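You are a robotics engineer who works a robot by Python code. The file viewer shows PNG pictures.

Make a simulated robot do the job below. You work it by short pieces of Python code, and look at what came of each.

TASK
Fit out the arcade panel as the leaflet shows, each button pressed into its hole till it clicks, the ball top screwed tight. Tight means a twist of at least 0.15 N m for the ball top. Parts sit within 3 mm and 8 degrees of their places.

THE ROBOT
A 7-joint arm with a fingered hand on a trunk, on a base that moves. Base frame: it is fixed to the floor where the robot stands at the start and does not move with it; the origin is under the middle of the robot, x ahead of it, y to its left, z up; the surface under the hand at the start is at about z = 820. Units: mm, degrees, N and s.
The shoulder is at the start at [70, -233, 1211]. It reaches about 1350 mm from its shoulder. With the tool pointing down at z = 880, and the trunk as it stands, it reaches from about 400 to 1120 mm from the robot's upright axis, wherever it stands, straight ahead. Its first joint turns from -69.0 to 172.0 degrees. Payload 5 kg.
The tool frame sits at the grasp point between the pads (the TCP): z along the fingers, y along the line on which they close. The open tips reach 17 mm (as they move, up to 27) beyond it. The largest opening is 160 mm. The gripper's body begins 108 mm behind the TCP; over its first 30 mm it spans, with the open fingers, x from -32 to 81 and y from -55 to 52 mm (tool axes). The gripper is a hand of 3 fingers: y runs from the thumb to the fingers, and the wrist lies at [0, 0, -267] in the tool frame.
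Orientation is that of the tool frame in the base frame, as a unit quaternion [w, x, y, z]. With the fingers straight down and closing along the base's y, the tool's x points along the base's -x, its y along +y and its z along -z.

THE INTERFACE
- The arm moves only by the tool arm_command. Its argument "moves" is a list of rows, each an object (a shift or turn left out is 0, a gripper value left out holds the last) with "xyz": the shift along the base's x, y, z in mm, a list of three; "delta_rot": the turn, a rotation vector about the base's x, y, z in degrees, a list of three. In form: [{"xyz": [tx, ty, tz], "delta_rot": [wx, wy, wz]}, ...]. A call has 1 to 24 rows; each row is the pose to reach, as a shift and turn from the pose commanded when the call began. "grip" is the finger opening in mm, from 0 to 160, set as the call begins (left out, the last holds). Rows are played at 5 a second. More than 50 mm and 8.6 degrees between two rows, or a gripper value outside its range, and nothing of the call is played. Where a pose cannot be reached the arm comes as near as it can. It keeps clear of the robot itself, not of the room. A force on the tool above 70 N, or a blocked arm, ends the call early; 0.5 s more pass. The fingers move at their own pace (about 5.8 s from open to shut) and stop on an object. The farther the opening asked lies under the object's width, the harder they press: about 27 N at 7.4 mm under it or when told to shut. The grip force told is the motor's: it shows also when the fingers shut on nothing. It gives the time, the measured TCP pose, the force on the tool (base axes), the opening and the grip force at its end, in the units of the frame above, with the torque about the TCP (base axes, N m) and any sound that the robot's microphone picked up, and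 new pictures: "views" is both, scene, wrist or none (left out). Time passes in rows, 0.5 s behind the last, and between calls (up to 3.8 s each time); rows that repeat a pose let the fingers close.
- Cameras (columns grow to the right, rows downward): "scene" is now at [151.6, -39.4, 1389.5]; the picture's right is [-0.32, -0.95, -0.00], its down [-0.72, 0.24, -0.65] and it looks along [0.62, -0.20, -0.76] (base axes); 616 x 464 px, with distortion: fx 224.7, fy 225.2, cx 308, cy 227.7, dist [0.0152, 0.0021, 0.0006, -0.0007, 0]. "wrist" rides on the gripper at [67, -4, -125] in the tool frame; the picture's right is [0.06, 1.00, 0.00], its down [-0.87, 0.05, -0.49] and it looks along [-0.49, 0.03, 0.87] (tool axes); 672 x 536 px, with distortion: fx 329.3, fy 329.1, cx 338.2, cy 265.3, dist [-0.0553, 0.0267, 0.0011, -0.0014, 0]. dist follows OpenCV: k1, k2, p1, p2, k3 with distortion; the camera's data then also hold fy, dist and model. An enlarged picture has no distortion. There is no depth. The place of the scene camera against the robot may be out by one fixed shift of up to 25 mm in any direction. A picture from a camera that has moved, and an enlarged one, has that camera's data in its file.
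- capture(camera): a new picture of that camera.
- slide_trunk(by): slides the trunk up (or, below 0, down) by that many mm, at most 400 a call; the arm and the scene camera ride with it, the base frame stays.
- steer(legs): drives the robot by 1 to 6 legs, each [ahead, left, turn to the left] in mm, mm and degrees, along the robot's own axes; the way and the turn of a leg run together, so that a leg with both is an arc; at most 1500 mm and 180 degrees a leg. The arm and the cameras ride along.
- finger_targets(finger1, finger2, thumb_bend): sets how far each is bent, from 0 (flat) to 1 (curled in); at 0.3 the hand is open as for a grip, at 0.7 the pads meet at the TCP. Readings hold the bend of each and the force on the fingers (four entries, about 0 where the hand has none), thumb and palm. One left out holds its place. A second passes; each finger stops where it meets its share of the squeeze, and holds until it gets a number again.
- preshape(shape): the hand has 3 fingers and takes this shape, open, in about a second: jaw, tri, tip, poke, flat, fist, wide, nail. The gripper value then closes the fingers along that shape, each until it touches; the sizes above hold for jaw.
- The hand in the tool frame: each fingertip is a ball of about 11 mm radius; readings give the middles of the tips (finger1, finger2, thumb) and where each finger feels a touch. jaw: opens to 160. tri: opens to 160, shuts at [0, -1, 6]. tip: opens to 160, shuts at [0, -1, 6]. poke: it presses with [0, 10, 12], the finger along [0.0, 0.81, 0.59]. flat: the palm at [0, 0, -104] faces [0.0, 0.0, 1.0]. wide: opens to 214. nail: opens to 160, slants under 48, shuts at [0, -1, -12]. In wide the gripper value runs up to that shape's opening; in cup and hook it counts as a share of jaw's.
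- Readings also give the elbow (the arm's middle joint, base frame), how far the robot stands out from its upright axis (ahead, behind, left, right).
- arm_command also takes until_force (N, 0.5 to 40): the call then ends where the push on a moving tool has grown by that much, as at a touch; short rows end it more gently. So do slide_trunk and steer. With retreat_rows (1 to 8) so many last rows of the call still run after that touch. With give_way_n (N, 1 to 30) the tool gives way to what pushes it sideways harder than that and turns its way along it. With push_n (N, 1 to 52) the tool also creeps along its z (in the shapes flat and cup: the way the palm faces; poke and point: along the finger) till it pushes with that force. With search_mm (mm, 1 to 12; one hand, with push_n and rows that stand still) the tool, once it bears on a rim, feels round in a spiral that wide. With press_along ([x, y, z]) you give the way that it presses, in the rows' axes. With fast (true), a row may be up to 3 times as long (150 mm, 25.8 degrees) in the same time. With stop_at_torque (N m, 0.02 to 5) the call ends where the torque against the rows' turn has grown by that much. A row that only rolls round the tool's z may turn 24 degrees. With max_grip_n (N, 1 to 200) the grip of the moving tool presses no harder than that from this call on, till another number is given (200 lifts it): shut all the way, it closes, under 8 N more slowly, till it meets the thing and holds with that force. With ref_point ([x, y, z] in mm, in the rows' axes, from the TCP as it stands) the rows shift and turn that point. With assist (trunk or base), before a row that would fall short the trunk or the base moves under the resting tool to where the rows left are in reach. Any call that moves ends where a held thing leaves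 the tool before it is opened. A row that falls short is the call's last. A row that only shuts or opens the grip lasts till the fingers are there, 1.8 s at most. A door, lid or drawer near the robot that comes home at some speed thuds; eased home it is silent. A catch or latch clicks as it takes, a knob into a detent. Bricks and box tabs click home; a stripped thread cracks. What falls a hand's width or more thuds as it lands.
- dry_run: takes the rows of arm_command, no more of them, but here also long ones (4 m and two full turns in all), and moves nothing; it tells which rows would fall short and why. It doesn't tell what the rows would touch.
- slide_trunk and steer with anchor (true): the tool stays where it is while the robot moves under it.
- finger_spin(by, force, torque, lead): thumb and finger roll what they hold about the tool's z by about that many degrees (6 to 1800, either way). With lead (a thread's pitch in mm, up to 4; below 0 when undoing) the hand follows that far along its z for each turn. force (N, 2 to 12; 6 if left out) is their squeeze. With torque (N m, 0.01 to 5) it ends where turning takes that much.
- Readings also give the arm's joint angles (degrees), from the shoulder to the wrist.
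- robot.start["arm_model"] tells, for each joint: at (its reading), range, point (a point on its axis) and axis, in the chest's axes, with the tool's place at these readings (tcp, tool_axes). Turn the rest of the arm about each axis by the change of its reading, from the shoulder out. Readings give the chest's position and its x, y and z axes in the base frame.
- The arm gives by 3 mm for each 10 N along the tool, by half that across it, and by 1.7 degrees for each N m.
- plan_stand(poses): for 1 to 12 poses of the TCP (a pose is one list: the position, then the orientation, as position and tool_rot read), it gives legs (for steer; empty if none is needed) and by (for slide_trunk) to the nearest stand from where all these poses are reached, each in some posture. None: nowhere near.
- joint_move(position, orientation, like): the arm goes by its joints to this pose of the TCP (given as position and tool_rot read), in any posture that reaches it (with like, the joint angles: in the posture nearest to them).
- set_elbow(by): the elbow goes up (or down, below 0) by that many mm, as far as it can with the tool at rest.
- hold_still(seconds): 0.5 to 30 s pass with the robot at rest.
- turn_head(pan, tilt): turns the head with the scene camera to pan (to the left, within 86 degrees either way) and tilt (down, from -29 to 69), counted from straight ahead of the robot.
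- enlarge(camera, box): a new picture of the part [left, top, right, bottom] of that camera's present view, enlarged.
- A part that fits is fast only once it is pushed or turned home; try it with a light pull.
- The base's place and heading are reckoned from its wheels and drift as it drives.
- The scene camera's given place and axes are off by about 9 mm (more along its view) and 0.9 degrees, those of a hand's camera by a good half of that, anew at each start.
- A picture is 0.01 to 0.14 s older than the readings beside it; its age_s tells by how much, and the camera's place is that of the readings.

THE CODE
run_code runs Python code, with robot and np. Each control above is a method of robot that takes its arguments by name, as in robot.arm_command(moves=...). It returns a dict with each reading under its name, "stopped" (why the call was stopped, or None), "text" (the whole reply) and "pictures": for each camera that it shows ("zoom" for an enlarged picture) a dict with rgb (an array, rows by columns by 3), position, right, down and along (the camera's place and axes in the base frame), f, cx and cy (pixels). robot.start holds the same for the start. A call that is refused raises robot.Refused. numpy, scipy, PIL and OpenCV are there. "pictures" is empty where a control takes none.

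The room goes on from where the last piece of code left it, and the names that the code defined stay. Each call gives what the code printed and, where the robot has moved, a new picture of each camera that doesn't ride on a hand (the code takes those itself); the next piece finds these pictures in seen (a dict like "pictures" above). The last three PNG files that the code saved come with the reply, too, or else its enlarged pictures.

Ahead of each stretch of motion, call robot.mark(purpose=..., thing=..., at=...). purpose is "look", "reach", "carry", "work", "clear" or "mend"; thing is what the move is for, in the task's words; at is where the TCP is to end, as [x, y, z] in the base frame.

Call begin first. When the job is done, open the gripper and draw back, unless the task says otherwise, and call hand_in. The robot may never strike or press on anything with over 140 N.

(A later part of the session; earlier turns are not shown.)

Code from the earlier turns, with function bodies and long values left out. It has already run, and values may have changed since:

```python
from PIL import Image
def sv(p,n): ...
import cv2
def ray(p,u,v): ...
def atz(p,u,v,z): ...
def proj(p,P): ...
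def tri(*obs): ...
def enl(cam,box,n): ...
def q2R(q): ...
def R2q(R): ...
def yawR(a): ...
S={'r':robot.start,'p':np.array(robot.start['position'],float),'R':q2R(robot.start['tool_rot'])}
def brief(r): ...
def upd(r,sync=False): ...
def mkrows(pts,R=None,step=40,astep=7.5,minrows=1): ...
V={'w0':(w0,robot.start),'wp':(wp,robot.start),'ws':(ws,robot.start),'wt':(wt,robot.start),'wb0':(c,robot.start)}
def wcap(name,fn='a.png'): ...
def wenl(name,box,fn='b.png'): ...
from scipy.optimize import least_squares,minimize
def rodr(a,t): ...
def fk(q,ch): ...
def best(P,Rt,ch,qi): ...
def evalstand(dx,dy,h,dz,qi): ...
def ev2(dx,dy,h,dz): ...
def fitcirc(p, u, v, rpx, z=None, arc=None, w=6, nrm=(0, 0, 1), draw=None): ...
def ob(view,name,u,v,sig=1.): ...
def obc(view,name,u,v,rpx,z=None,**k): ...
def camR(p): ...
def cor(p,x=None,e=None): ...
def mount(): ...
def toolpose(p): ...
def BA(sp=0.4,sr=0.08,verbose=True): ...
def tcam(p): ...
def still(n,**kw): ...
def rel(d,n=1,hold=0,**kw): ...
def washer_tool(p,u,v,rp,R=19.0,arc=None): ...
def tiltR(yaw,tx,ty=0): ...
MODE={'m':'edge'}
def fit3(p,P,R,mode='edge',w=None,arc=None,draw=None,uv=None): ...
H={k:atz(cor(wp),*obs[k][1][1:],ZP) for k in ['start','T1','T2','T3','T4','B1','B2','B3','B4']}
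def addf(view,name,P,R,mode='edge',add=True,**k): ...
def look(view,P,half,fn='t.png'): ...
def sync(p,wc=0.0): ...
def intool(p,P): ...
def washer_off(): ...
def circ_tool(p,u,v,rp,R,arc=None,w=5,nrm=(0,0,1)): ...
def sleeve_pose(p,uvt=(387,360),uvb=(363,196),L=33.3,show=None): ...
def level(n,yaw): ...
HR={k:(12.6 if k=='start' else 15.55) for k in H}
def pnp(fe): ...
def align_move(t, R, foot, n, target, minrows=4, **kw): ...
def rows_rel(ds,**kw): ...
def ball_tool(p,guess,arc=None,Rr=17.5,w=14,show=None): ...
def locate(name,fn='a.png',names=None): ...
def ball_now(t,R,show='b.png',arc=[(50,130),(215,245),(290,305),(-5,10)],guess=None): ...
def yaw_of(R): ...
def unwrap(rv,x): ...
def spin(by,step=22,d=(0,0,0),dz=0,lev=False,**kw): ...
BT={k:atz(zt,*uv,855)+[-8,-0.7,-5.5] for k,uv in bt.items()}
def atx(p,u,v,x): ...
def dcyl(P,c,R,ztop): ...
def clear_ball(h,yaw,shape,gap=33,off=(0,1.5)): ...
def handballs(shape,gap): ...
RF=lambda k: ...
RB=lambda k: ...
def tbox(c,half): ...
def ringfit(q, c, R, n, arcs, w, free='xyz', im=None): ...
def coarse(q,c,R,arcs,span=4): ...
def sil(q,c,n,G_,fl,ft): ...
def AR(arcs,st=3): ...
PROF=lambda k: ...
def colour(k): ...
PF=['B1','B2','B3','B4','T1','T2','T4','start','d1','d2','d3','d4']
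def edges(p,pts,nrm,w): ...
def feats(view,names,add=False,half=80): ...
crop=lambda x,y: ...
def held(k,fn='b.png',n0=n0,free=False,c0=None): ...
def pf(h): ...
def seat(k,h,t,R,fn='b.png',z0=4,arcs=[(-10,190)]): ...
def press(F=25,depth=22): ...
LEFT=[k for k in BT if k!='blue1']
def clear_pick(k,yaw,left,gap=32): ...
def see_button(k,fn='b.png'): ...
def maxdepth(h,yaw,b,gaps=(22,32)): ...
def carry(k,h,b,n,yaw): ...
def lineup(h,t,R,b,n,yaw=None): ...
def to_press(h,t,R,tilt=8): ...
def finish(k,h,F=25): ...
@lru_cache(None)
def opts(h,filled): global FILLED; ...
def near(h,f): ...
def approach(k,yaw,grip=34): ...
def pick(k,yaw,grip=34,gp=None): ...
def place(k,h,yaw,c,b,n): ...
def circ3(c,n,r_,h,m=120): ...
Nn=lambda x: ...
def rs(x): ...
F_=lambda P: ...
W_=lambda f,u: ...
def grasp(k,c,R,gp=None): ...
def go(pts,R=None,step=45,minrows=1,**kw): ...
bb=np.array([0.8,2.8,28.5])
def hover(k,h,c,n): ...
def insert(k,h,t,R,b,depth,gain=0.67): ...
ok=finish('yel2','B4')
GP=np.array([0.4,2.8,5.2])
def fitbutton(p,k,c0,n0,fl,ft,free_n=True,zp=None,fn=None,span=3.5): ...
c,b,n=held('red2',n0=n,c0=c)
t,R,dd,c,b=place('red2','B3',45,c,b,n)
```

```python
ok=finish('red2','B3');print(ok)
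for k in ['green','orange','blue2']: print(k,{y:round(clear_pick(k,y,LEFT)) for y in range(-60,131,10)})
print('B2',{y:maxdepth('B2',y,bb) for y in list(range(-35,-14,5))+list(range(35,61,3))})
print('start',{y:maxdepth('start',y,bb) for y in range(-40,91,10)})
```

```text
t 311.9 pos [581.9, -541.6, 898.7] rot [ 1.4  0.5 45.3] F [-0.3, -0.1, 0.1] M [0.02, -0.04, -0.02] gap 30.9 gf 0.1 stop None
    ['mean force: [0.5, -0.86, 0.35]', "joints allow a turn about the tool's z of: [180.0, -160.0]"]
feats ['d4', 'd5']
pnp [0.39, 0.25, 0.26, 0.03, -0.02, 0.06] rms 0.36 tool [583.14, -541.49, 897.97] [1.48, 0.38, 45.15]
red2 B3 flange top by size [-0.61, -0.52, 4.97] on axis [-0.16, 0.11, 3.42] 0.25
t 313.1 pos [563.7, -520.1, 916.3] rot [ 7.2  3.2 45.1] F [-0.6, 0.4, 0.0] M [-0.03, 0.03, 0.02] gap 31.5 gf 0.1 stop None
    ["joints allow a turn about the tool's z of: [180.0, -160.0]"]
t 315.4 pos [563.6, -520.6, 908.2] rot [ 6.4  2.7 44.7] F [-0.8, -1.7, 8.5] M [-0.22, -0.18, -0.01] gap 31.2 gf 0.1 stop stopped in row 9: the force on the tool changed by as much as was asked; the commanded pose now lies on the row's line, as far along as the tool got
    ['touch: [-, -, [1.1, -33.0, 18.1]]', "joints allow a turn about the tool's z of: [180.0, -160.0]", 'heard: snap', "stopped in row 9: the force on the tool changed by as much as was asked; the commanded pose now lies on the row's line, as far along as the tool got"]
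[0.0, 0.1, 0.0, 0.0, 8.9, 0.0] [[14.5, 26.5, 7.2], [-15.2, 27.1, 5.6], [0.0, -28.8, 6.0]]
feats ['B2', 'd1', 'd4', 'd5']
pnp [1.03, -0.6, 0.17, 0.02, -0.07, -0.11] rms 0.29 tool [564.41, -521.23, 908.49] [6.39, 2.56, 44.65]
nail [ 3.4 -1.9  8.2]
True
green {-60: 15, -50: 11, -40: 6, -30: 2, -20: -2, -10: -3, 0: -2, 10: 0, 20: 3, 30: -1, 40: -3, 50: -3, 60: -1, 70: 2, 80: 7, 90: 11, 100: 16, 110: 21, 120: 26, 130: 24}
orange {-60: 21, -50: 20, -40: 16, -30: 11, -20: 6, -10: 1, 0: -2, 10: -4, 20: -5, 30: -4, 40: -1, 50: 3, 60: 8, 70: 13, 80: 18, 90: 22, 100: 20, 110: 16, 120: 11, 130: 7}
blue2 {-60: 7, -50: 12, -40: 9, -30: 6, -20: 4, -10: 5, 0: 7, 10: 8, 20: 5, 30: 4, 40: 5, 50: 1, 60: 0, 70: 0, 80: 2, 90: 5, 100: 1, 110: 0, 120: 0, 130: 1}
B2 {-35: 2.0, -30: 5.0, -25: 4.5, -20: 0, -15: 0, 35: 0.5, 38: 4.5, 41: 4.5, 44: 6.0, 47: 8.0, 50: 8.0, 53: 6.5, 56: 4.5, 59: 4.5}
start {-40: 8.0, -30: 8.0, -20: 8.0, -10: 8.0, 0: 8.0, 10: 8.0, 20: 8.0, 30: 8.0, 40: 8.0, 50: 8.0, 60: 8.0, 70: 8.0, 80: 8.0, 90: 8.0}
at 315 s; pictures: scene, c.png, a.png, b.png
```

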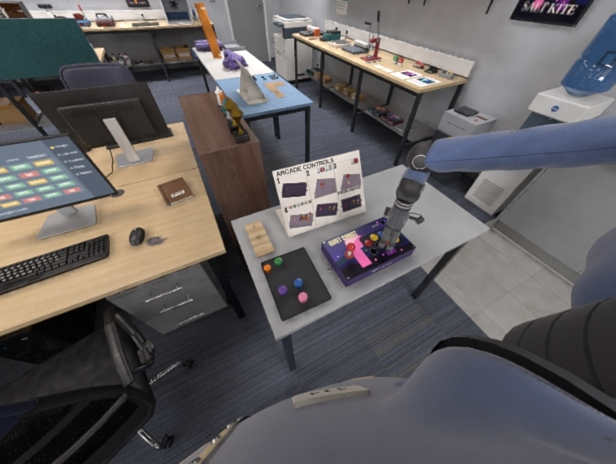

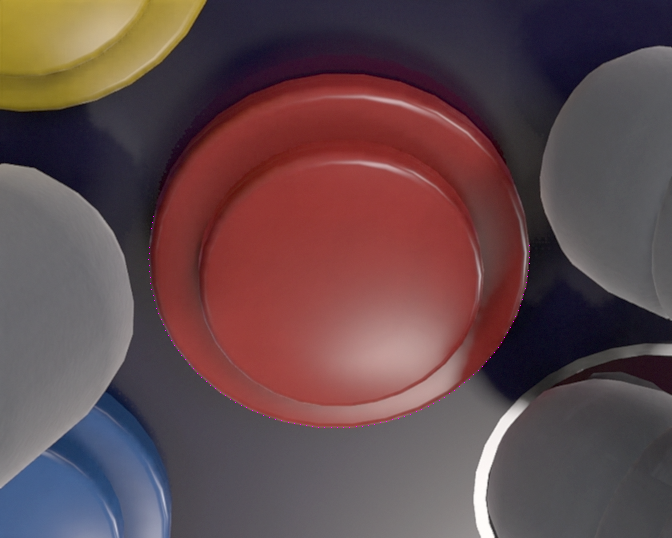

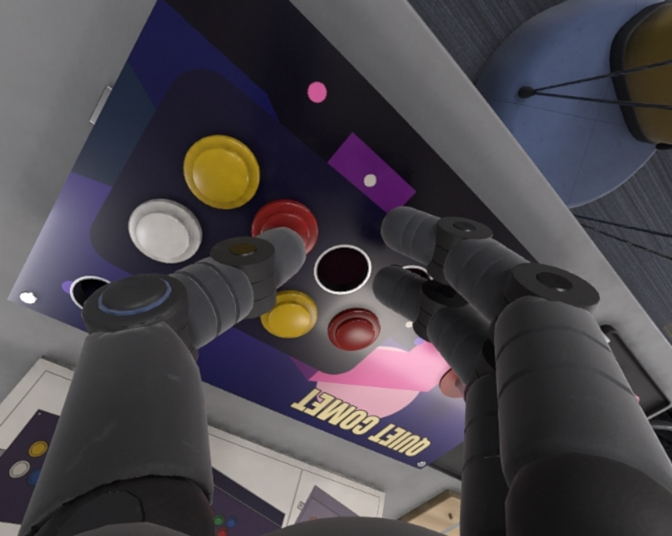

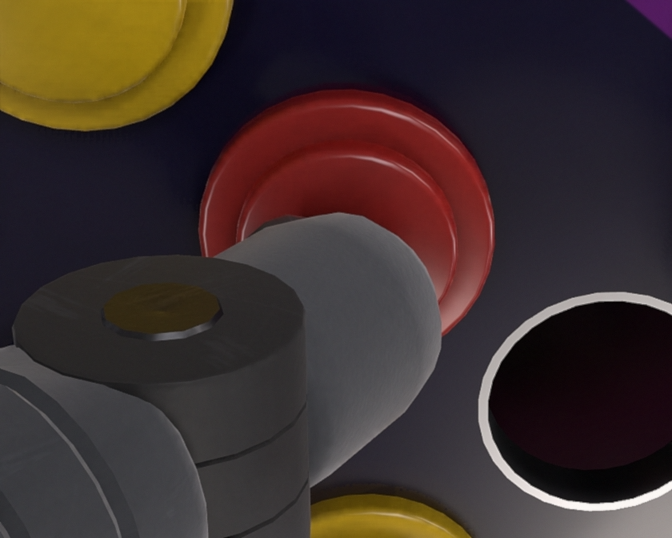

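```python
GP=np.array([0.4,2.8,5.7])
c,b,n=pick('orange',68,grip=28,gp=np.array([0.4,3.2,5.7]))
```

```text
ball clearance 12
t 319.5 pos [638.9, -36.5, 881.4] rot [-0.2  0.2 68. ] F [0.4, 0.9, 0.6] M [-0.02, 0.01, -0.02] gap 29.0 gf 0.0 stop None
    ["joints allow a turn about the tool's z of: [160.0, -200.0]"]
[87.5, 22.7, -114.7, 108.0, -66.5, -10.2, 15.7]
orange expected [-0.6  0.5 32.6] seen [-0.3  1.6 31.8] res [0.28, 0.05] base [637.6 -36.5 850. ] cmd-meas [ 2.5 -0.2 -0.9]
t 320.6 pos [641.7, -38.7, 854.9] rot [ 0.2 -0.4 68. ] F [0.3, 0.0, 0.0] M [-0.01, 0.01, 0.01] gap 29.0 gf 0.0 stop None
    ["joints allow a turn about the tool's z of: [160.0, -190.0]"]
held flange [0.  3.7 6.1] foot [ 0.2  3.9 28.6] tilt [0.4 0.6] res [0.26, 0.23]
t 321.9 pos [641.8, -38.8, 855.1] rot [ 0.1 -0.4 68. ] F [-0.3, 0.2, -0.4] M [0.0, 0.01, 0.0] gap 17.8 gf 8.5 stop None
    ['mean force: [-0.19, 0.11, -0.01]', 'touch: [[9.2, 12.1, 6.3], [-9.5, 13.8, 5.5], [-1.0, -10.1, 5.5]]', "joints allow a turn about the tool's z of: [160.0, -190.0]"]
[[15.3, 18.0, 4.9], [-15.3, 20.4, 5.9], [0.2, -20.0, 5.4]] [4.1, 3.7, 0.1, 0.1, 7.2, 0.0]
held flange [-0.6  3.3  6. ] foot [-0.5  3.6 28.4] tilt [0.4 0.9] res [0.47, 0.23]
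tilt change if height kept [0.2 0.8] [0.3, 0.25]
at 322 s; pictures: scene, a.png, c.png, b.png
```

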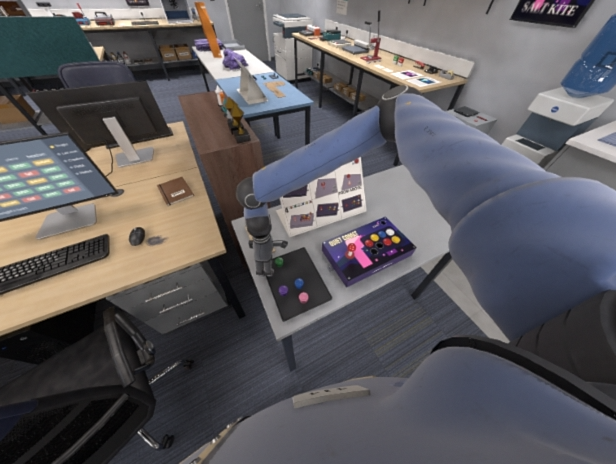

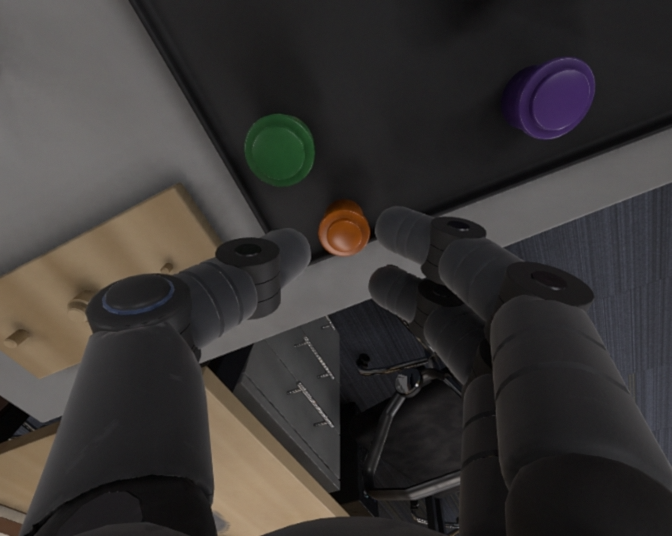

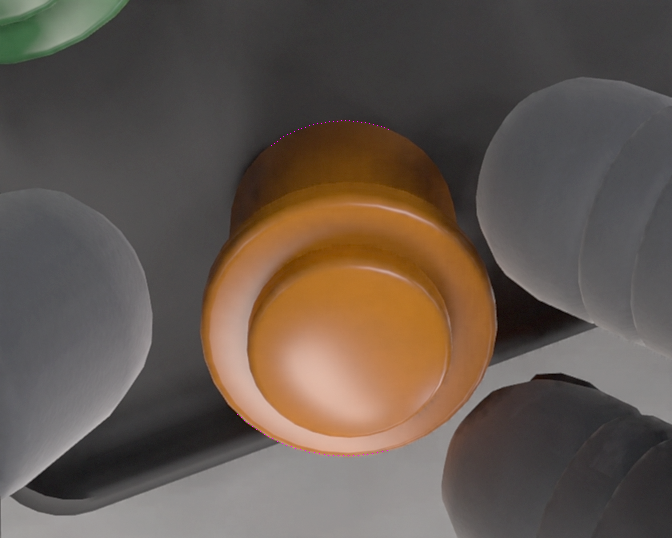

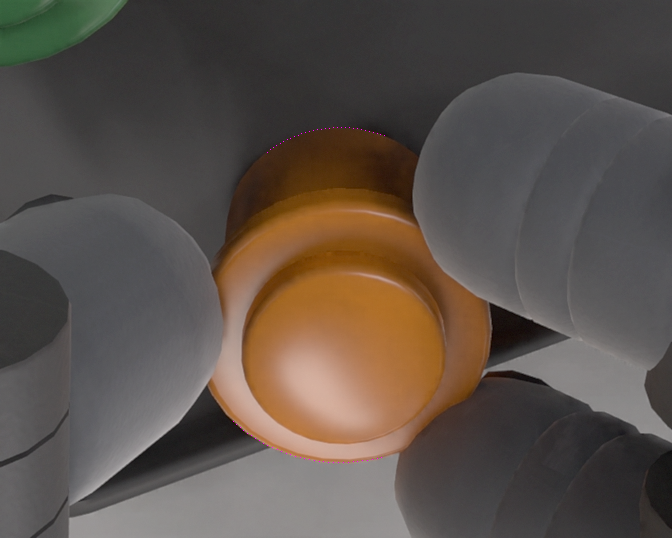

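```python
def locate(name,fn='a.png',names=None):
    p=wcap(name,fn);fe=feats(name,names or PF,add=False)
    if fe: return pnp(fe)
    t,R=toolpose(p);return (t+S['r']['position'])/2+OFF,R,np.zeros(6)
OFF=np.zeros(3)
r=carry('orange','start',b,n,55)
t,R,e=locate('h2',names=pf('start'));c2,b,n=held('orange',n0=n,c0=c);p=V['tb'][0];q=tcam(p);im=np.array(Image.open('b.png'))
g=R.inv().apply(H['start']-t);MODE['m']='ridge';g2,res=ringfit(q,g,HR['start'],R.inv().apply([0,0,-1.]),[(222,298)],12,'xy',im=im);MODE['m']='edge'
Image.fromarray(im).save('b.png');print(g,g2,res,'foot-hole',R.apply(b-g2))
```

```text
ball clearance 62
t 326.6 pos [684.6, -585.1, 913.4] rot [-0.6 -0.8 55.2] F [1.1, 0.0, 0.8] M [-0.02, -0.01, -0.01] gap 17.8 gf 8.8 stop None
    ['touch: [[9.8, 12.6, 4.5], [-8.4, 14.3, 6.3], [-0.9, -10.1, 5.0]]', "joints allow a turn about the tool's z of: [200.0, -150.0]"]
[96.7, 66.1, -122.4, 96.5, -62.9, -1.1, -25.6] [4.4, 3.5, 0.1, 0.1, 7.4, 0.1]
feats ['B1', 'B2', 'd1', 'd4']
pnp [0.99, 0.45, 0.34, 0.08, -0.06, -0.0] rms 0.53 tool [685.01, -585.47, 913.11] [-0.53, -0.76, 55.16]
held flange [-0.6  3.2  5.8] foot [-0.4  3.4 28.2] tilt [0.4 0.4] res [0.23, 0.03]
[ 0.3  3.6 35.3] [ 0.4  3.4 35.3] 1.14 foot-hole [0.3 0.7 7.1]
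at 327 s; pictures: scene, a.png, b.png
```

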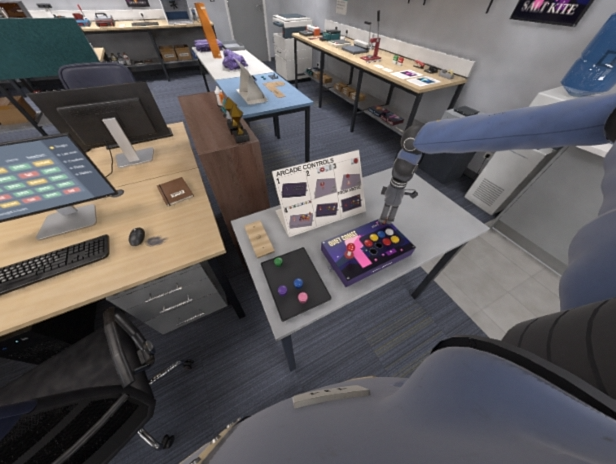

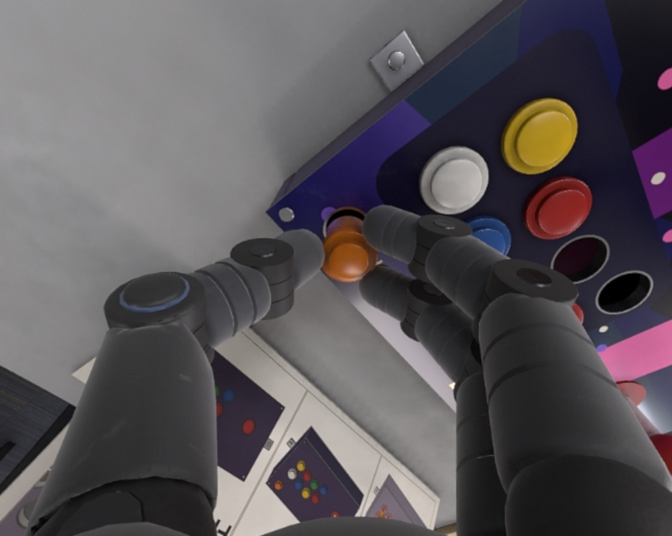

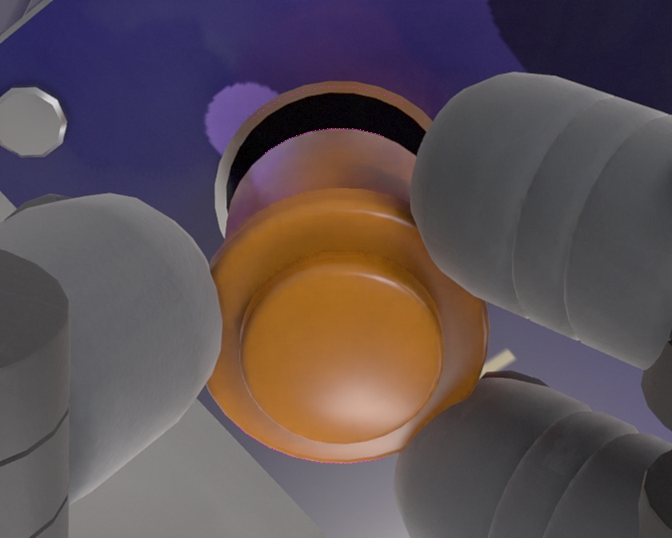

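```python
t,R,dd=insert('orange','start',t,R,b,maxdepth('start',55,b))
if dd[2]<-4.5 and not S['r']['stopped']: print(finish('orange','start'))
```

```text
t 328.2 pos [684.7, -586.3, 899.2] rot [-0.6 -0.7 55. ] F [-1.2, -0.4, 1.1] M [0.01, 0.07, 0.02] gap 17.8 gf 9.1 stop None
    ['touch: [[10.1, 12.1, 7.5], [-8.7, 14.1, 6.8], [-0.1, -10.6, 6.8]]', "joints allow a turn about the tool's z of: [200.0, -150.0]"]
[5.7, 3.4, 0.1, 0.0, 7.1, 0.0]
feats ['B2', 'd1']
pnp [0.0, -0.55, -0.79, -0.07, -0.02, 0.07] rms 0.24 tool [685.3, -585.77, 898.36] [-0.52, -0.73, 55.19]
foot-hole [0.7, 0.19, -7.69]
t 329.5 pos [685.2, -586.0, 899.3] rot [-0.6 -0.7 55.2] F [-0.5, 0.3, -0.3] M [0.02, -0.01, 0.03] gap 24.9 gf 0.0 stop None
    ['mean force: [-0.88, -0.24, 0.27]', "joints allow a turn about the tool's z of: [200.0, -150.0]"]
feats ['B2', 'd1']
pnp [0.06, -0.61, -1.04, -0.09, -0.03, 0.07] rms 0.26 tool [685.96, -585.53, 898.18] [-0.57, -0.83, 55.19]
orange start flange top by size [-0.55, -0.51, 5.0] on axis [-0.21, 0.11, 3.58] 0.18
t 330.7 pos [662.4, -571.2, 914.9] rot [ 7.   3.7 55. ] F [0.3, -0.6, -0.6] M [0.0, -0.03, 0.0] gap 26.2 gf 0.1 stop None
    ["joints allow a turn about the tool's z of: [200.0, -150.0]"]
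t 333.0 pos [665.7, -572.4, 907.3] rot [ 5.8  3.1 54.8] F [-1.2, 0.4, 7.8] M [-0.12, -0.1, -0.04] gap 24.3 gf 0.1 stop stopped in row 9: the force on the tool changed by as much as was asked; the commanded pose now lies on the row's line, as far along as the tool got
    ['touch: [-, -, [-0.2, -27.6, 19.7]]', "joints allow a turn about the tool's z of: [200.0, -150.0]", 'heard: snap', "stopped in row 9: the force on the tool changed by as much as was asked; the commanded pose now lies on the row's line, as far along as the tool got"]
[0.0, 0.0, 0.0, 0.1, 7.0, 0.0] [[15.4, 23.6, 6.3], [-15.3, 24.6, 6.0], [-0.5, -23.7, 5.2]]
feats ['d2', 'd3', 'd4', 'd5']
pnp [0.22, 0.33, -1.07, -0.02, -0.06, 0.01] rms 0.26 tool [666.19, -571.57, 907.58] [5.73, 2.99, 54.88]
nail [ 3.8 -1.9  8.1]
True
at 333 s; pictures: scene, c.png, a.png, b.png
```

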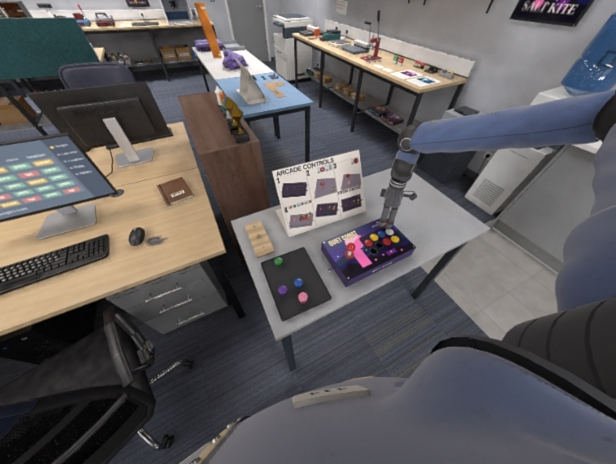

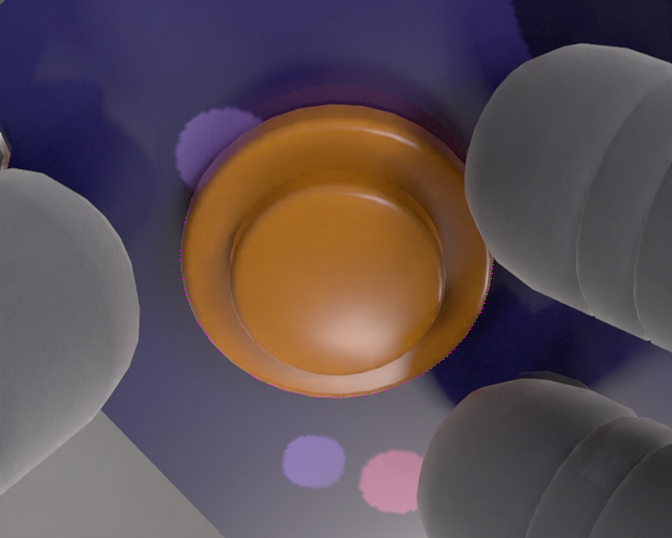

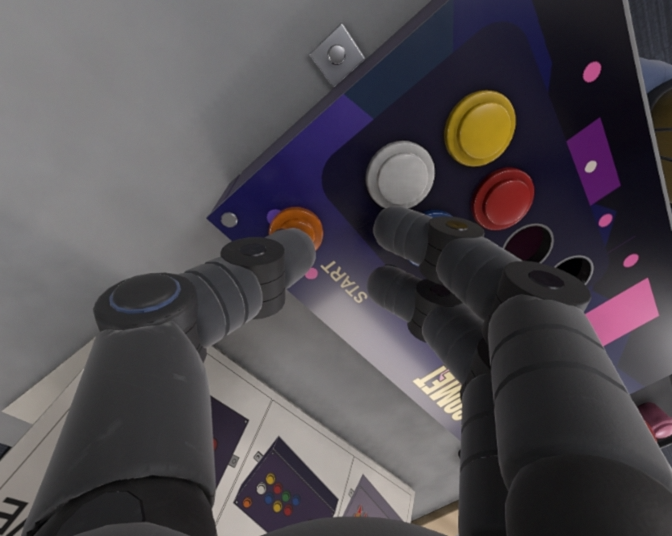

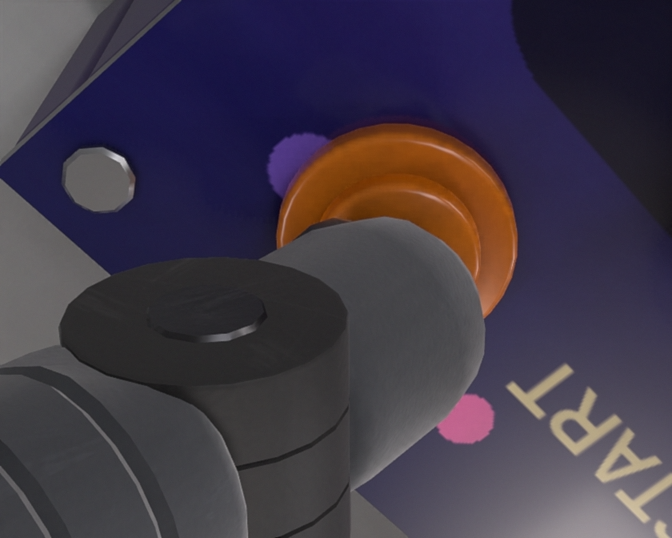

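```python
BT['green'][0]-=1.0
c,b,n=pick('green',49)
```

```text
ball clearance 55
t 337.1 pos [655.7, -86.3, 881.6] rot [-1.3 -0.5 48.5] F [-1.1, -0.3, 0.0] M [-0.01, -0.01, -0.02] gap 33.7 gf 0.0 stop None
    ["joints allow a turn about the tool's z of: [140.0, -210.0]"]
[88.6, 27.1, -115.4, 108.7, -66.5, -10.6, 31.5]
green expected [ 0.2  2.3 32.6] seen [ 0.5  2.7 32.1] res [0.23, 0.25] base [653.8 -85.9 849.7] cmd-meas [ 1.1 -0.7 -0.9]
t 338.2 pos [656.5, -87.4, 855.8] rot [-0.2 -0.1 48.4] F [-0.2, 0.0, 0.7] M [0.04, 0.03, 0.03] gap 33.7 gf 0.1 stop None
    ["joints allow a turn about the tool's z of: [150.0, -210.0]"]
held flange [-0.8  1.6  5.6] foot [-0.8  1.8 28.1] tilt [0.  0.5] res [0.24, 0.24]
t 339.4 pos [656.7, -87.3, 855.6] rot [-0.2 -0.1 48.4] F [-0.3, 0.1, 0.5] M [0.02, 0.01, -0.01] gap 24.0 gf 9.0 stop None
    ['mean force: [-0.32, 0.02, 0.23]', 'touch: [[11.4, 15.3, 6.3], [-10.2, 16.0, 6.2], [-1.4, -13.8, 5.3]]', "joints allow a turn about the tool's z of: [150.0, -210.0]"]
[[14.9, 22.4, 6.7], [-14.7, 22.3, 6.4], [0.3, -22.7, 5.0]] [4.8, 4.1, 0.1, 0.0, 8.6, 0.1]
held flange [-0.3  3.1  4.3] foot [-0.3  2.7 26.8] tilt [ 0. -1.] res [0.25, 0.23]
tilt change if height kept [ 2.7 -1.8] [0.27, 0.23]
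at 339 s; pictures: scene, a.png, c.png, b.png
```

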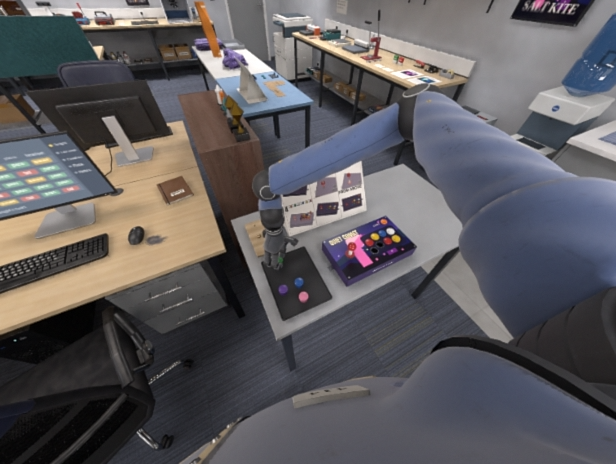

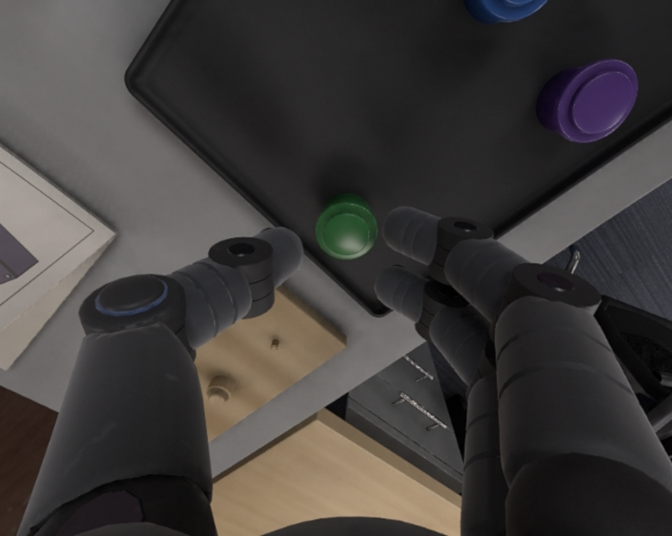

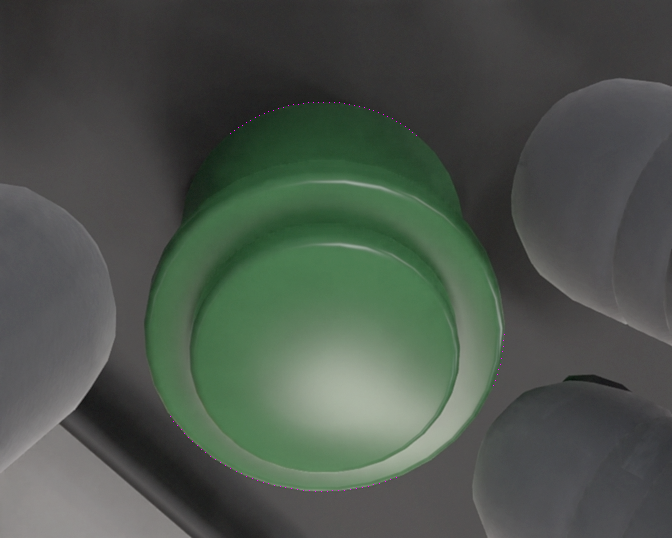

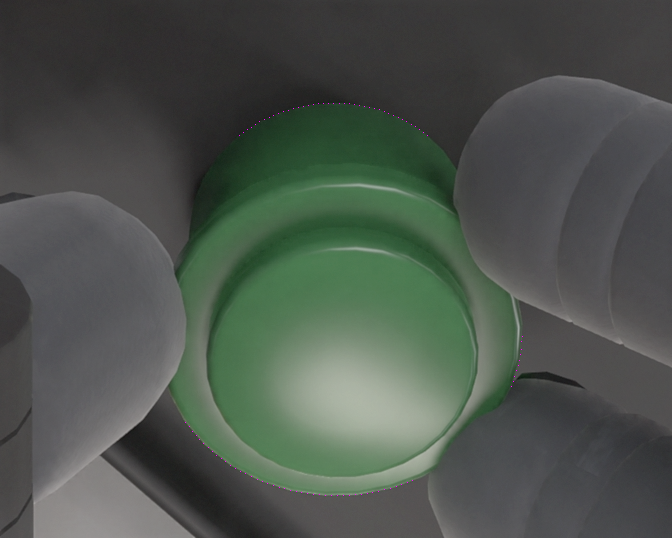

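```python
c,n,res=fitbutton(V['tb'][0],'green',c,n,[(-6,14),(60,148)],[(226,308)],free_n=True,zp=5.1,span=.4);b=c+22.5*n;print(c,np.degrees(n[:2]),res)
t,R,dd,c,b=place('green','B2',49,c,b,n)
```

```text
[-1.1  3.2  5.1] [ 1.8 -1.3] [0.24, 0.24]
ball clearance 24
t 343.2 pos [577.6, -505.4, 911.4] rot [ 2.4 -0.8 49.1] F [0.4, 0.7, 0.5] M [0.03, 0.03, -0.02] gap 23.7 gf 8.7 stop None
    ['touch: [[11.0, 15.1, 5.0], [-10.0, 15.2, 5.0], [-1.5, -13.9, 5.6]]', "joints allow a turn about the tool's z of: [180.0, -160.0]"]
[96.8, 71.6, -122.4, 113.7, -64.1, -6.5, -9.6] [4.9, 4.1, 0.0, 0.0, 8.6, 0.1]
feats ['d3', 'd4', 'd5']
held flange [-1.4  3.3  5.2] foot [-0.7  2.5 27.7] tilt [ 1.8 -2.2] res [0.26, 0.23]
pnp [0.29, 0.17, -0.19, 0.01, -0.02, 0.04] rms 0.12 tool [577.51, -504.33, 911.42] [2.34, -0.81, 49.22]
ring seen - predicted [-0.07, 0.08, 0.0] 0.81
foot-hole [-0.27, -0.46, 6.05] axis [ 0.2 -0.4]
t 344.9 pos [578.1, -504.1, 898.8] rot [ 2.2 -0.7 49.2] F [-0.7, -0.8, -0.3] M [-0.03, 0.03, -0.01] gap 23.4 gf 9.0 stop None
    ['touch: [[11.0, 15.1, 6.8], [-10.2, 16.5, 6.3], [-0.5, -14.0, 4.7]]', "joints allow a turn about the tool's z of: [180.0, -160.0]"]
[5.4, 4.0, 0.0, 0.0, 8.5, 0.1]
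feats ['d3', 'd4', 'd5']
pnp [0.37, 0.27, 0.02, 0.02, -0.02, 0.13] rms 0.29 tool [578.43, -503.37, 899.16] [2.27, -0.69, 49.22]
foot-hole [0.62, 0.45, -6.22]
at 345 s; pictures: scene, c.png, a.png, b.png
```

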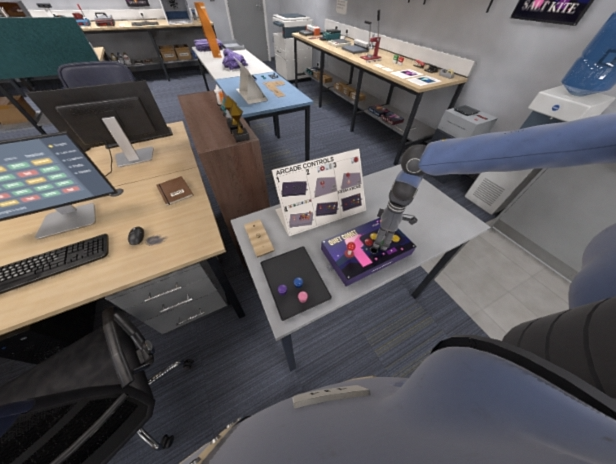

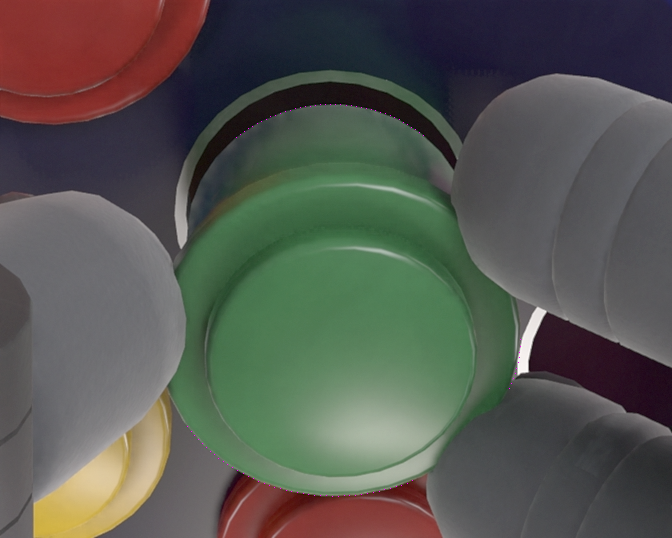

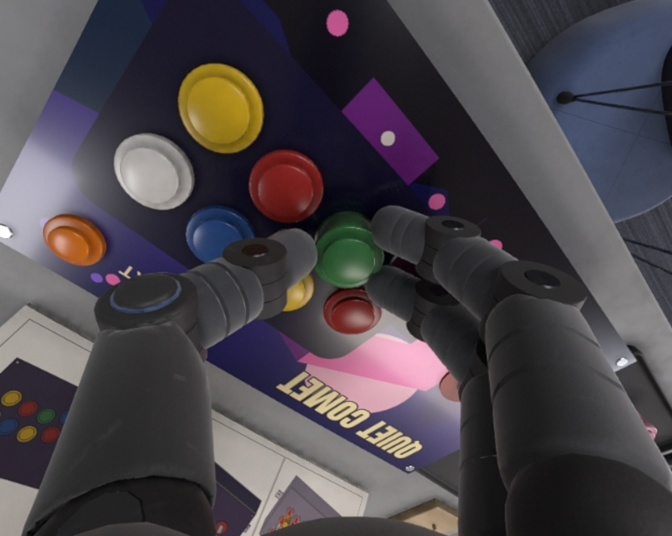

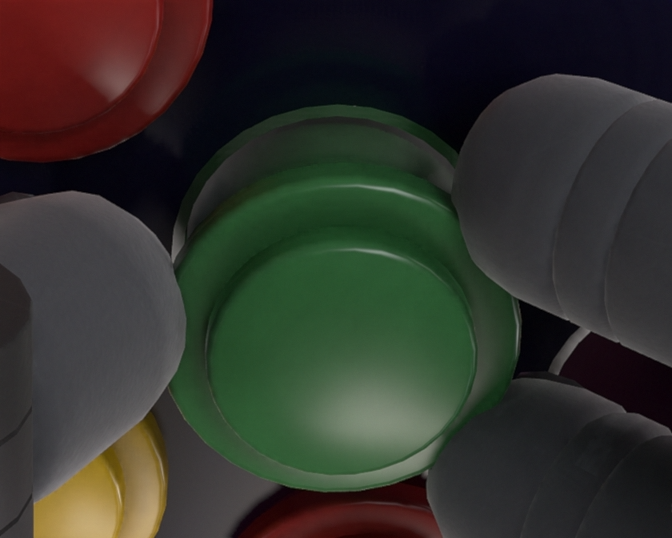

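```python
print(finish('green','B2'))
def ballclear(T,Rt,gap=33):
    hb=handballs('jaw',gap);return (np.linalg.norm(T+Rt.apply(hb[:,:3])-[574,-362,927],axis=1)-17.5-hb[:,3]).min()
for y in list(range(-100,-49,10))+list(range(-30,141,10)):
    Rt=tiltR(y,8);print(y,maxdepth('B1',y,bb),'ball at insert',round(ballclear(H['B1']-yawR(y).apply(bb)-[0,0,6],yawR(y))),'at press',round(ballclear(H['B1']+[0,0,8]-Rt.apply([0,-32,18.9]),Rt)),'pick',round(clear_pick('blue2',y,LEFT)))
```

```text
t 346.0 pos [578.4, -503.4, 898.5] rot [ 2.2 -0.7 49.2] F [-0.4, -0.7, 0.5] M [0.02, 0.01, -0.02] gap 32.3 gf 0.1 stop None
    ['mean force: [-0.35, -0.21, 0.34]', "joints allow a turn about the tool's z of: [180.0, -160.0]"]
feats ['d3', 'd4', 'd5']
pnp [0.01, 0.18, -0.56, 0.01, -0.0, 0.15] rms 0.28 tool [578.93, -502.95, 898.6] [2.27, -0.72, 49.21]
green B2 flange top by size [-0.2, -0.64, 5.34] on axis [0.13, -0.08, 4.1] 0.29
t 347.2 pos [552.9, -481.5, 916.2] rot [ 7.3  3.2 49.4] F [0.5, 0.8, 0.2] M [-0.02, -0.01, 0.02] gap 32.8 gf 0.0 stop None
    ["joints allow a turn about the tool's z of: [180.0, -160.0]"]
t 349.5 pos [557.2, -484.1, 909.0] rot [ 5.8  2.5 49.1] F [-0.6, 0.4, 8.5] M [-0.2, -0.12, -0.05] gap 30.0 gf 0.0 stop stopped in row 9: the force on the tool changed by as much as was asked; the commanded pose now lies on the row's line, as far along as the tool got
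    ['touch: [-, -, [1.2, -31.7, 19.3]]', "joints allow a turn about the tool's z of: [180.0, -160.0]", 'heard: snap', "stopped in row 9: the force on the tool changed by as much as was asked; the commanded pose now lies on the row's line, as far along as the tool got"]
[0.1, 0.0, 0.1, 0.0, 8.1, 0.0] [[14.9, 26.7, 7.0], [-15.2, 27.7, 5.9], [0.4, -28.3, 5.8]]
feats ['B1', 'd1', 'd3', 'd4', 'd5']
pnp [0.71, -0.04, 1.14, 0.03, -0.06, -0.06] rms 0.49 tool [557.5, -484.76, 908.15] [5.7, 2.42, 49.12]
nail [ 3.4 -3.2  8.3]
True
-100 1.0 ball at insert 69 at press 72 pick -1
-90 5.0 ball at insert 61 at press 70 pick -2
-80 5.0 ball at insert 53 at press 59 pick -1
-70 2.0 ball at insert 45 at press 48 pick 3
-60 0.5 ball at insert 37 at press 35 pick 7
-50 0.5 ball at insert 30 at press 23 pick 12
-30 5.0 ball at insert 21 at press 3 pick 6
-20 8.0 ball at insert 21 at press 0 pick 5
-10 6.5 ball at insert 24 at press 5 pick 5
0 0.5 ball at insert 21 at press 0 pick 7
10 0 ball at insert 20 at press 2 pick 8
20 0 ball at insert 23 at press 10 pick 5
30 0 ball at insert 28 at press 22 pick 4
40 0 ball at insert 34 at press 34 pick 5
50 0 ball at insert 42 at press 46 pick 2
60 2.5 ball at insert 51 at press 58 pick 0
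70 0 ball at insert 59 at press 69 pick 0
80 0 ball at insert 67 at press 73 pick 2
90 0 ball at insert 73 at press 70 pick 5
100 0 ball at insert 65 at press 66 pick 2
110 0 ball at insert 57 at press 60 pick 0
120 4.5 ball at insert 48 at press 55 pick 0
130 8.0 ball at insert 39 at press 49 pick 2
140 8.0 ball at insert 30 at press 44 pick 5
at 350 s; pictures: scene, c.png, a.png, b.png
```

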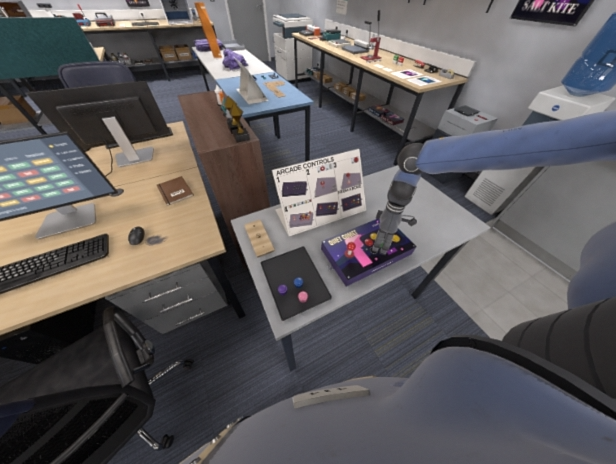

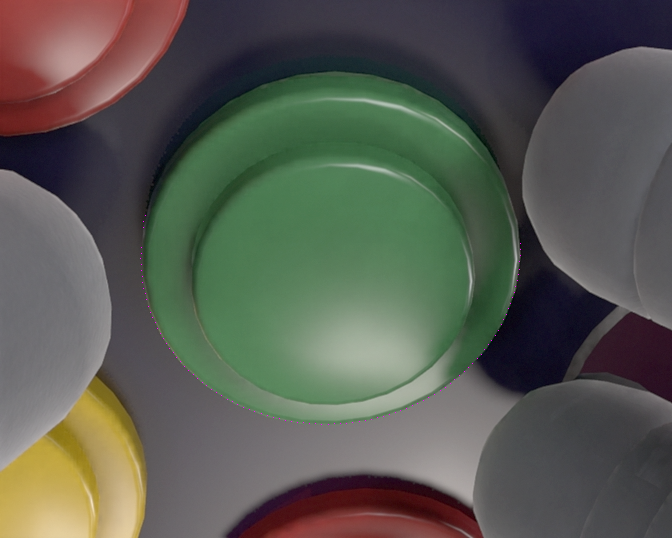

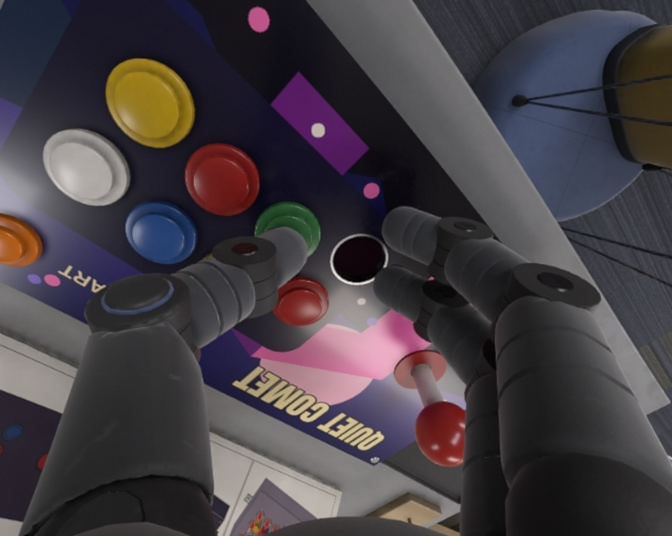

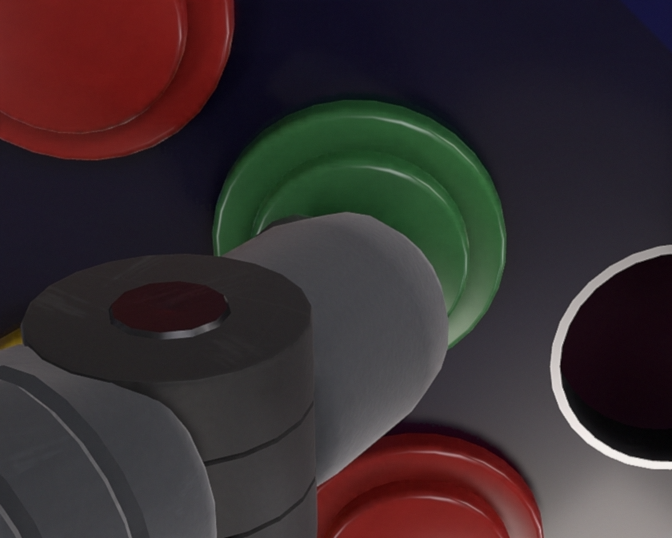

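```python
BT['blue2'][0]-=1.0
c,b,n=pick('blue2',7,grip=33)
```

```text
ball clearance 17
t 353.0 pos [536.8, -138.9, 883.0] rot [-1.4  0.   7.2] F [0.7, 0.4, 0.8] M [0.0, -0.02, 0.0] gap 33.7 gf 0.1 stop None
    ["joints allow a turn about the tool's z of: [90.0, -250.0]"]
[86.9, 33.9, -116.7, 123.8, -68.8, -18.1, 80.2]
blue2 expected [ 0.5  4.4 34.2] seen [ 0.1  5.2 33.3] res [0.21, 0.02] base [ 536.5 -134.9  850.1] cmd-meas [-0.2  0.8 -2.6]
t 354.2 pos [535.3, -137.1, 852.9] rot [0.  0.2 6.9] F [-0.1, 0.0, 0.5] M [0.0, -0.01, -0.03] gap 33.7 gf 0.0 stop None
    ["joints allow a turn about the tool's z of: [90.0, -250.0]"]
held flange [-1.1  2.   4.4] foot [-1.2  2.1 26.9] tilt [-0.2  0.2] res [0.24, 0.23]
t 355.5 pos [535.4, -137.2, 853.0] rot [0.  0.2 6.9] F [-0.8, 0.3, 0.0] M [0.01, -0.02, -0.02] gap 23.9 gf 6.7 stop None
    ['mean force: [-0.02, -0.16, 0.05]', 'touch: [[9.6, 13.6, 6.3], [-10.5, 15.6, 6.1], [-1.1, -14.7, 5.3]]', "joints allow a turn about the tool's z of: [90.0, -250.0]"]
[[14.7, 19.7, 6.2], [-15.1, 22.4, 6.0], [0.0, -24.2, 5.0]] [2.8, 3.2, 0.1, 0.0, 6.0, 0.0]
held flange [-0.8  1.3  3.6] foot [-0.9  1.6 26.1] tilt [-0.2  0.7] res [0.21, 0.21]
tilt change if height kept [2.3 0.2] [0.24, 0.23]
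at 356 s; pictures: scene, a.png, c.png, b.png
```

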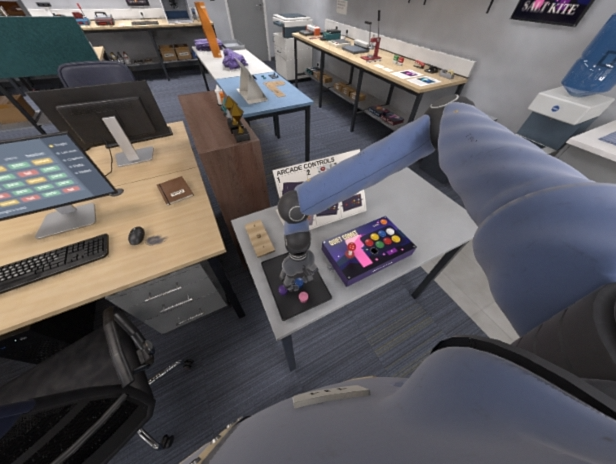

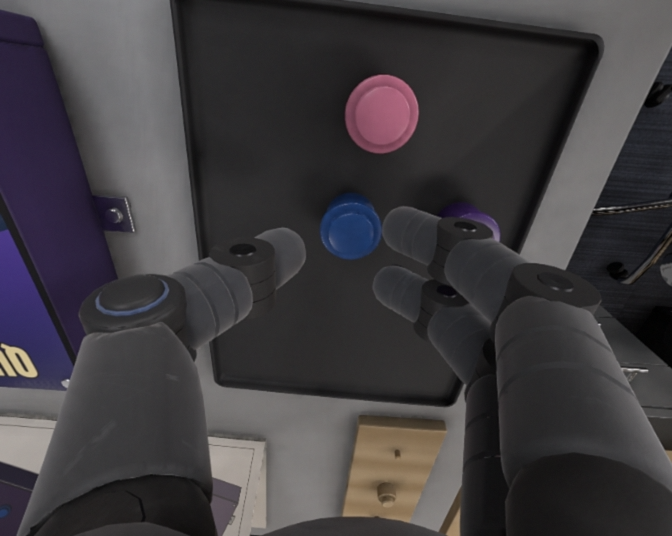

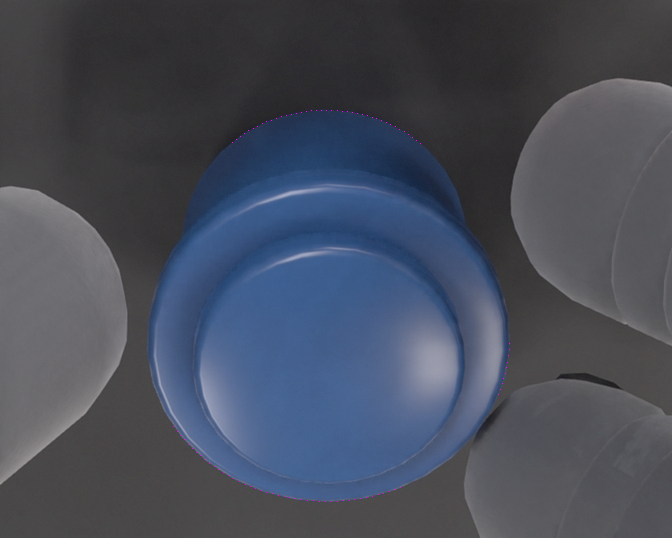

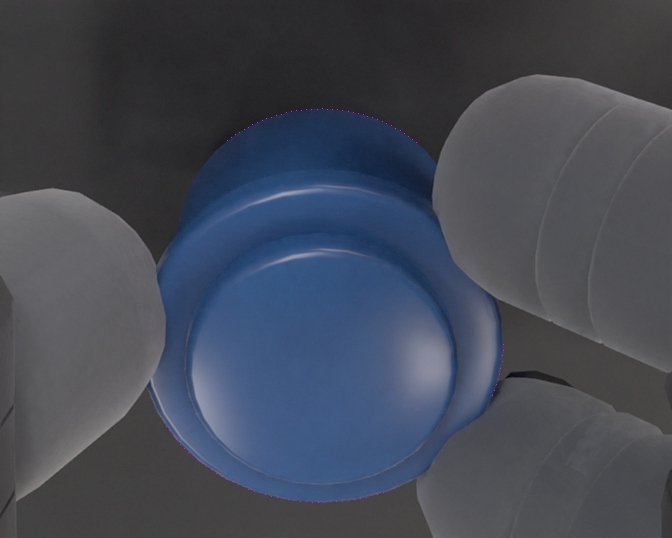

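```python
c,n,res=fitbutton(V['tb'][0],'blue2',c,n,[(-6,14),(60,148)],[(226,308)],free_n=True,zp=4.0,span=.4);b=c+22.5*n;print(c,np.degrees(n[:2]),res,maxdepth('B1',-17,b))
def carry(k,h,b,n,yaw):
    sync(V['tb'][0],0.4);S['R']=q2R(S['r']['tool_rot']);P0=S['p'].copy();Rt=level(n,yaw);T=H[h]+[0,0,7.5]-Rt.apply(b)
    robot.mark(purpose='carry',thing=colour(k),at=[float(x) for x in T-[0,0,14]])
    mid=P0+(T-P0)*(-371-P0[1])/(T[1]-P0[1]);mid[2]=1005;u=(T-P0)*[1,1,0];u/=np.linalg.norm(u)
    r=go([P0+[0,0,32],P0+[0,0,58]+u*6,mid,T-u*6+[0,0,55],T+[0,0,15],T],Rt,minrows=16);print(r['joint angles'],r['finger forces']);return r
t,R,dd,c,b=place('blue2','B1',-17,c,b,n)
```

```text
[-1.4  1.5  4.2] [1.2 0.4] [0.23, 0.24] 6.0
ball clearance 24
t 359.4 pos [555.6, -463.5, 911.5] rot [ -0.8  -1.3 -16.9] F [-0.6, -0.3, -0.6] M [0.03, -0.03, -0.01] gap 23.6 gf 9.2 stop None
    ['touch: [[9.7, 13.6, 6.1], [-11.4, 15.3, 6.7], [-0.6, -15.0, 5.4]]', "joints allow a turn about the tool's z of: [110.0, -230.0]"]
[92.0, 70.0, -118.1, 119.7, -66.5, -13.9, 63.8] [3.7, 4.5, 0.0, 0.0, 8.1, 0.0]
feats ['d2', 'd3', 'd4', 'd5']
held flange [-0.9  2.1  3.8] foot [-0.5  1.6 26.3] tilt [ 1.2 -1.3] res [1.23, 0.21]
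pnp [0.34, 0.02, 0.37, -0.03, -0.03, 0.13] rms 0.22 tool [555.34, -464.05, 909.37] [-0.8, -1.38, -16.71]
ring seen - predicted [-0.02, -0.17, 0.0] 0.07
foot-hole [-0.23, -0.16, 5.24] axis [-0.3 -1.9]
t 361.0 pos [555.4, -463.6, 905.3] rot [ -0.8  -1.4 -16.7] F [-0.7, -2.0, -1.7] M [-0.03, 0.01, -0.03] gap 24.0 gf 8.9 stop stopped in row 5: the force on the tool changed by as much as was asked; the commanded pose now lies on the row's line, as far along as the tool got
    ['touch: [[10.2, 14.0, 6.5], [-10.8, 15.2, 5.6], [-1.6, -15.4, 5.0]]', "joints allow a turn about the tool's z of: [110.0, -230.0]", "stopped in row 5: the force on the tool changed by as much as was asked; the commanded pose now lies on the row's line, as far along as the tool got"]
[3.8, 4.3, 0.0, 0.1, 8.5, 0.1]
feats ['d2', 'd3', 'd4', 'd5']
pnp [-0.08, -0.05, -1.85, 0.05, 0.02, 0.11] rms 0.25 tool [555.45, -463.1, 904.1] [-0.82, -1.34, -16.67]
foot-hole [-0.13, 0.79, -0.04]
at 361 s; pictures: scene, c.png, a.png, b.png
```

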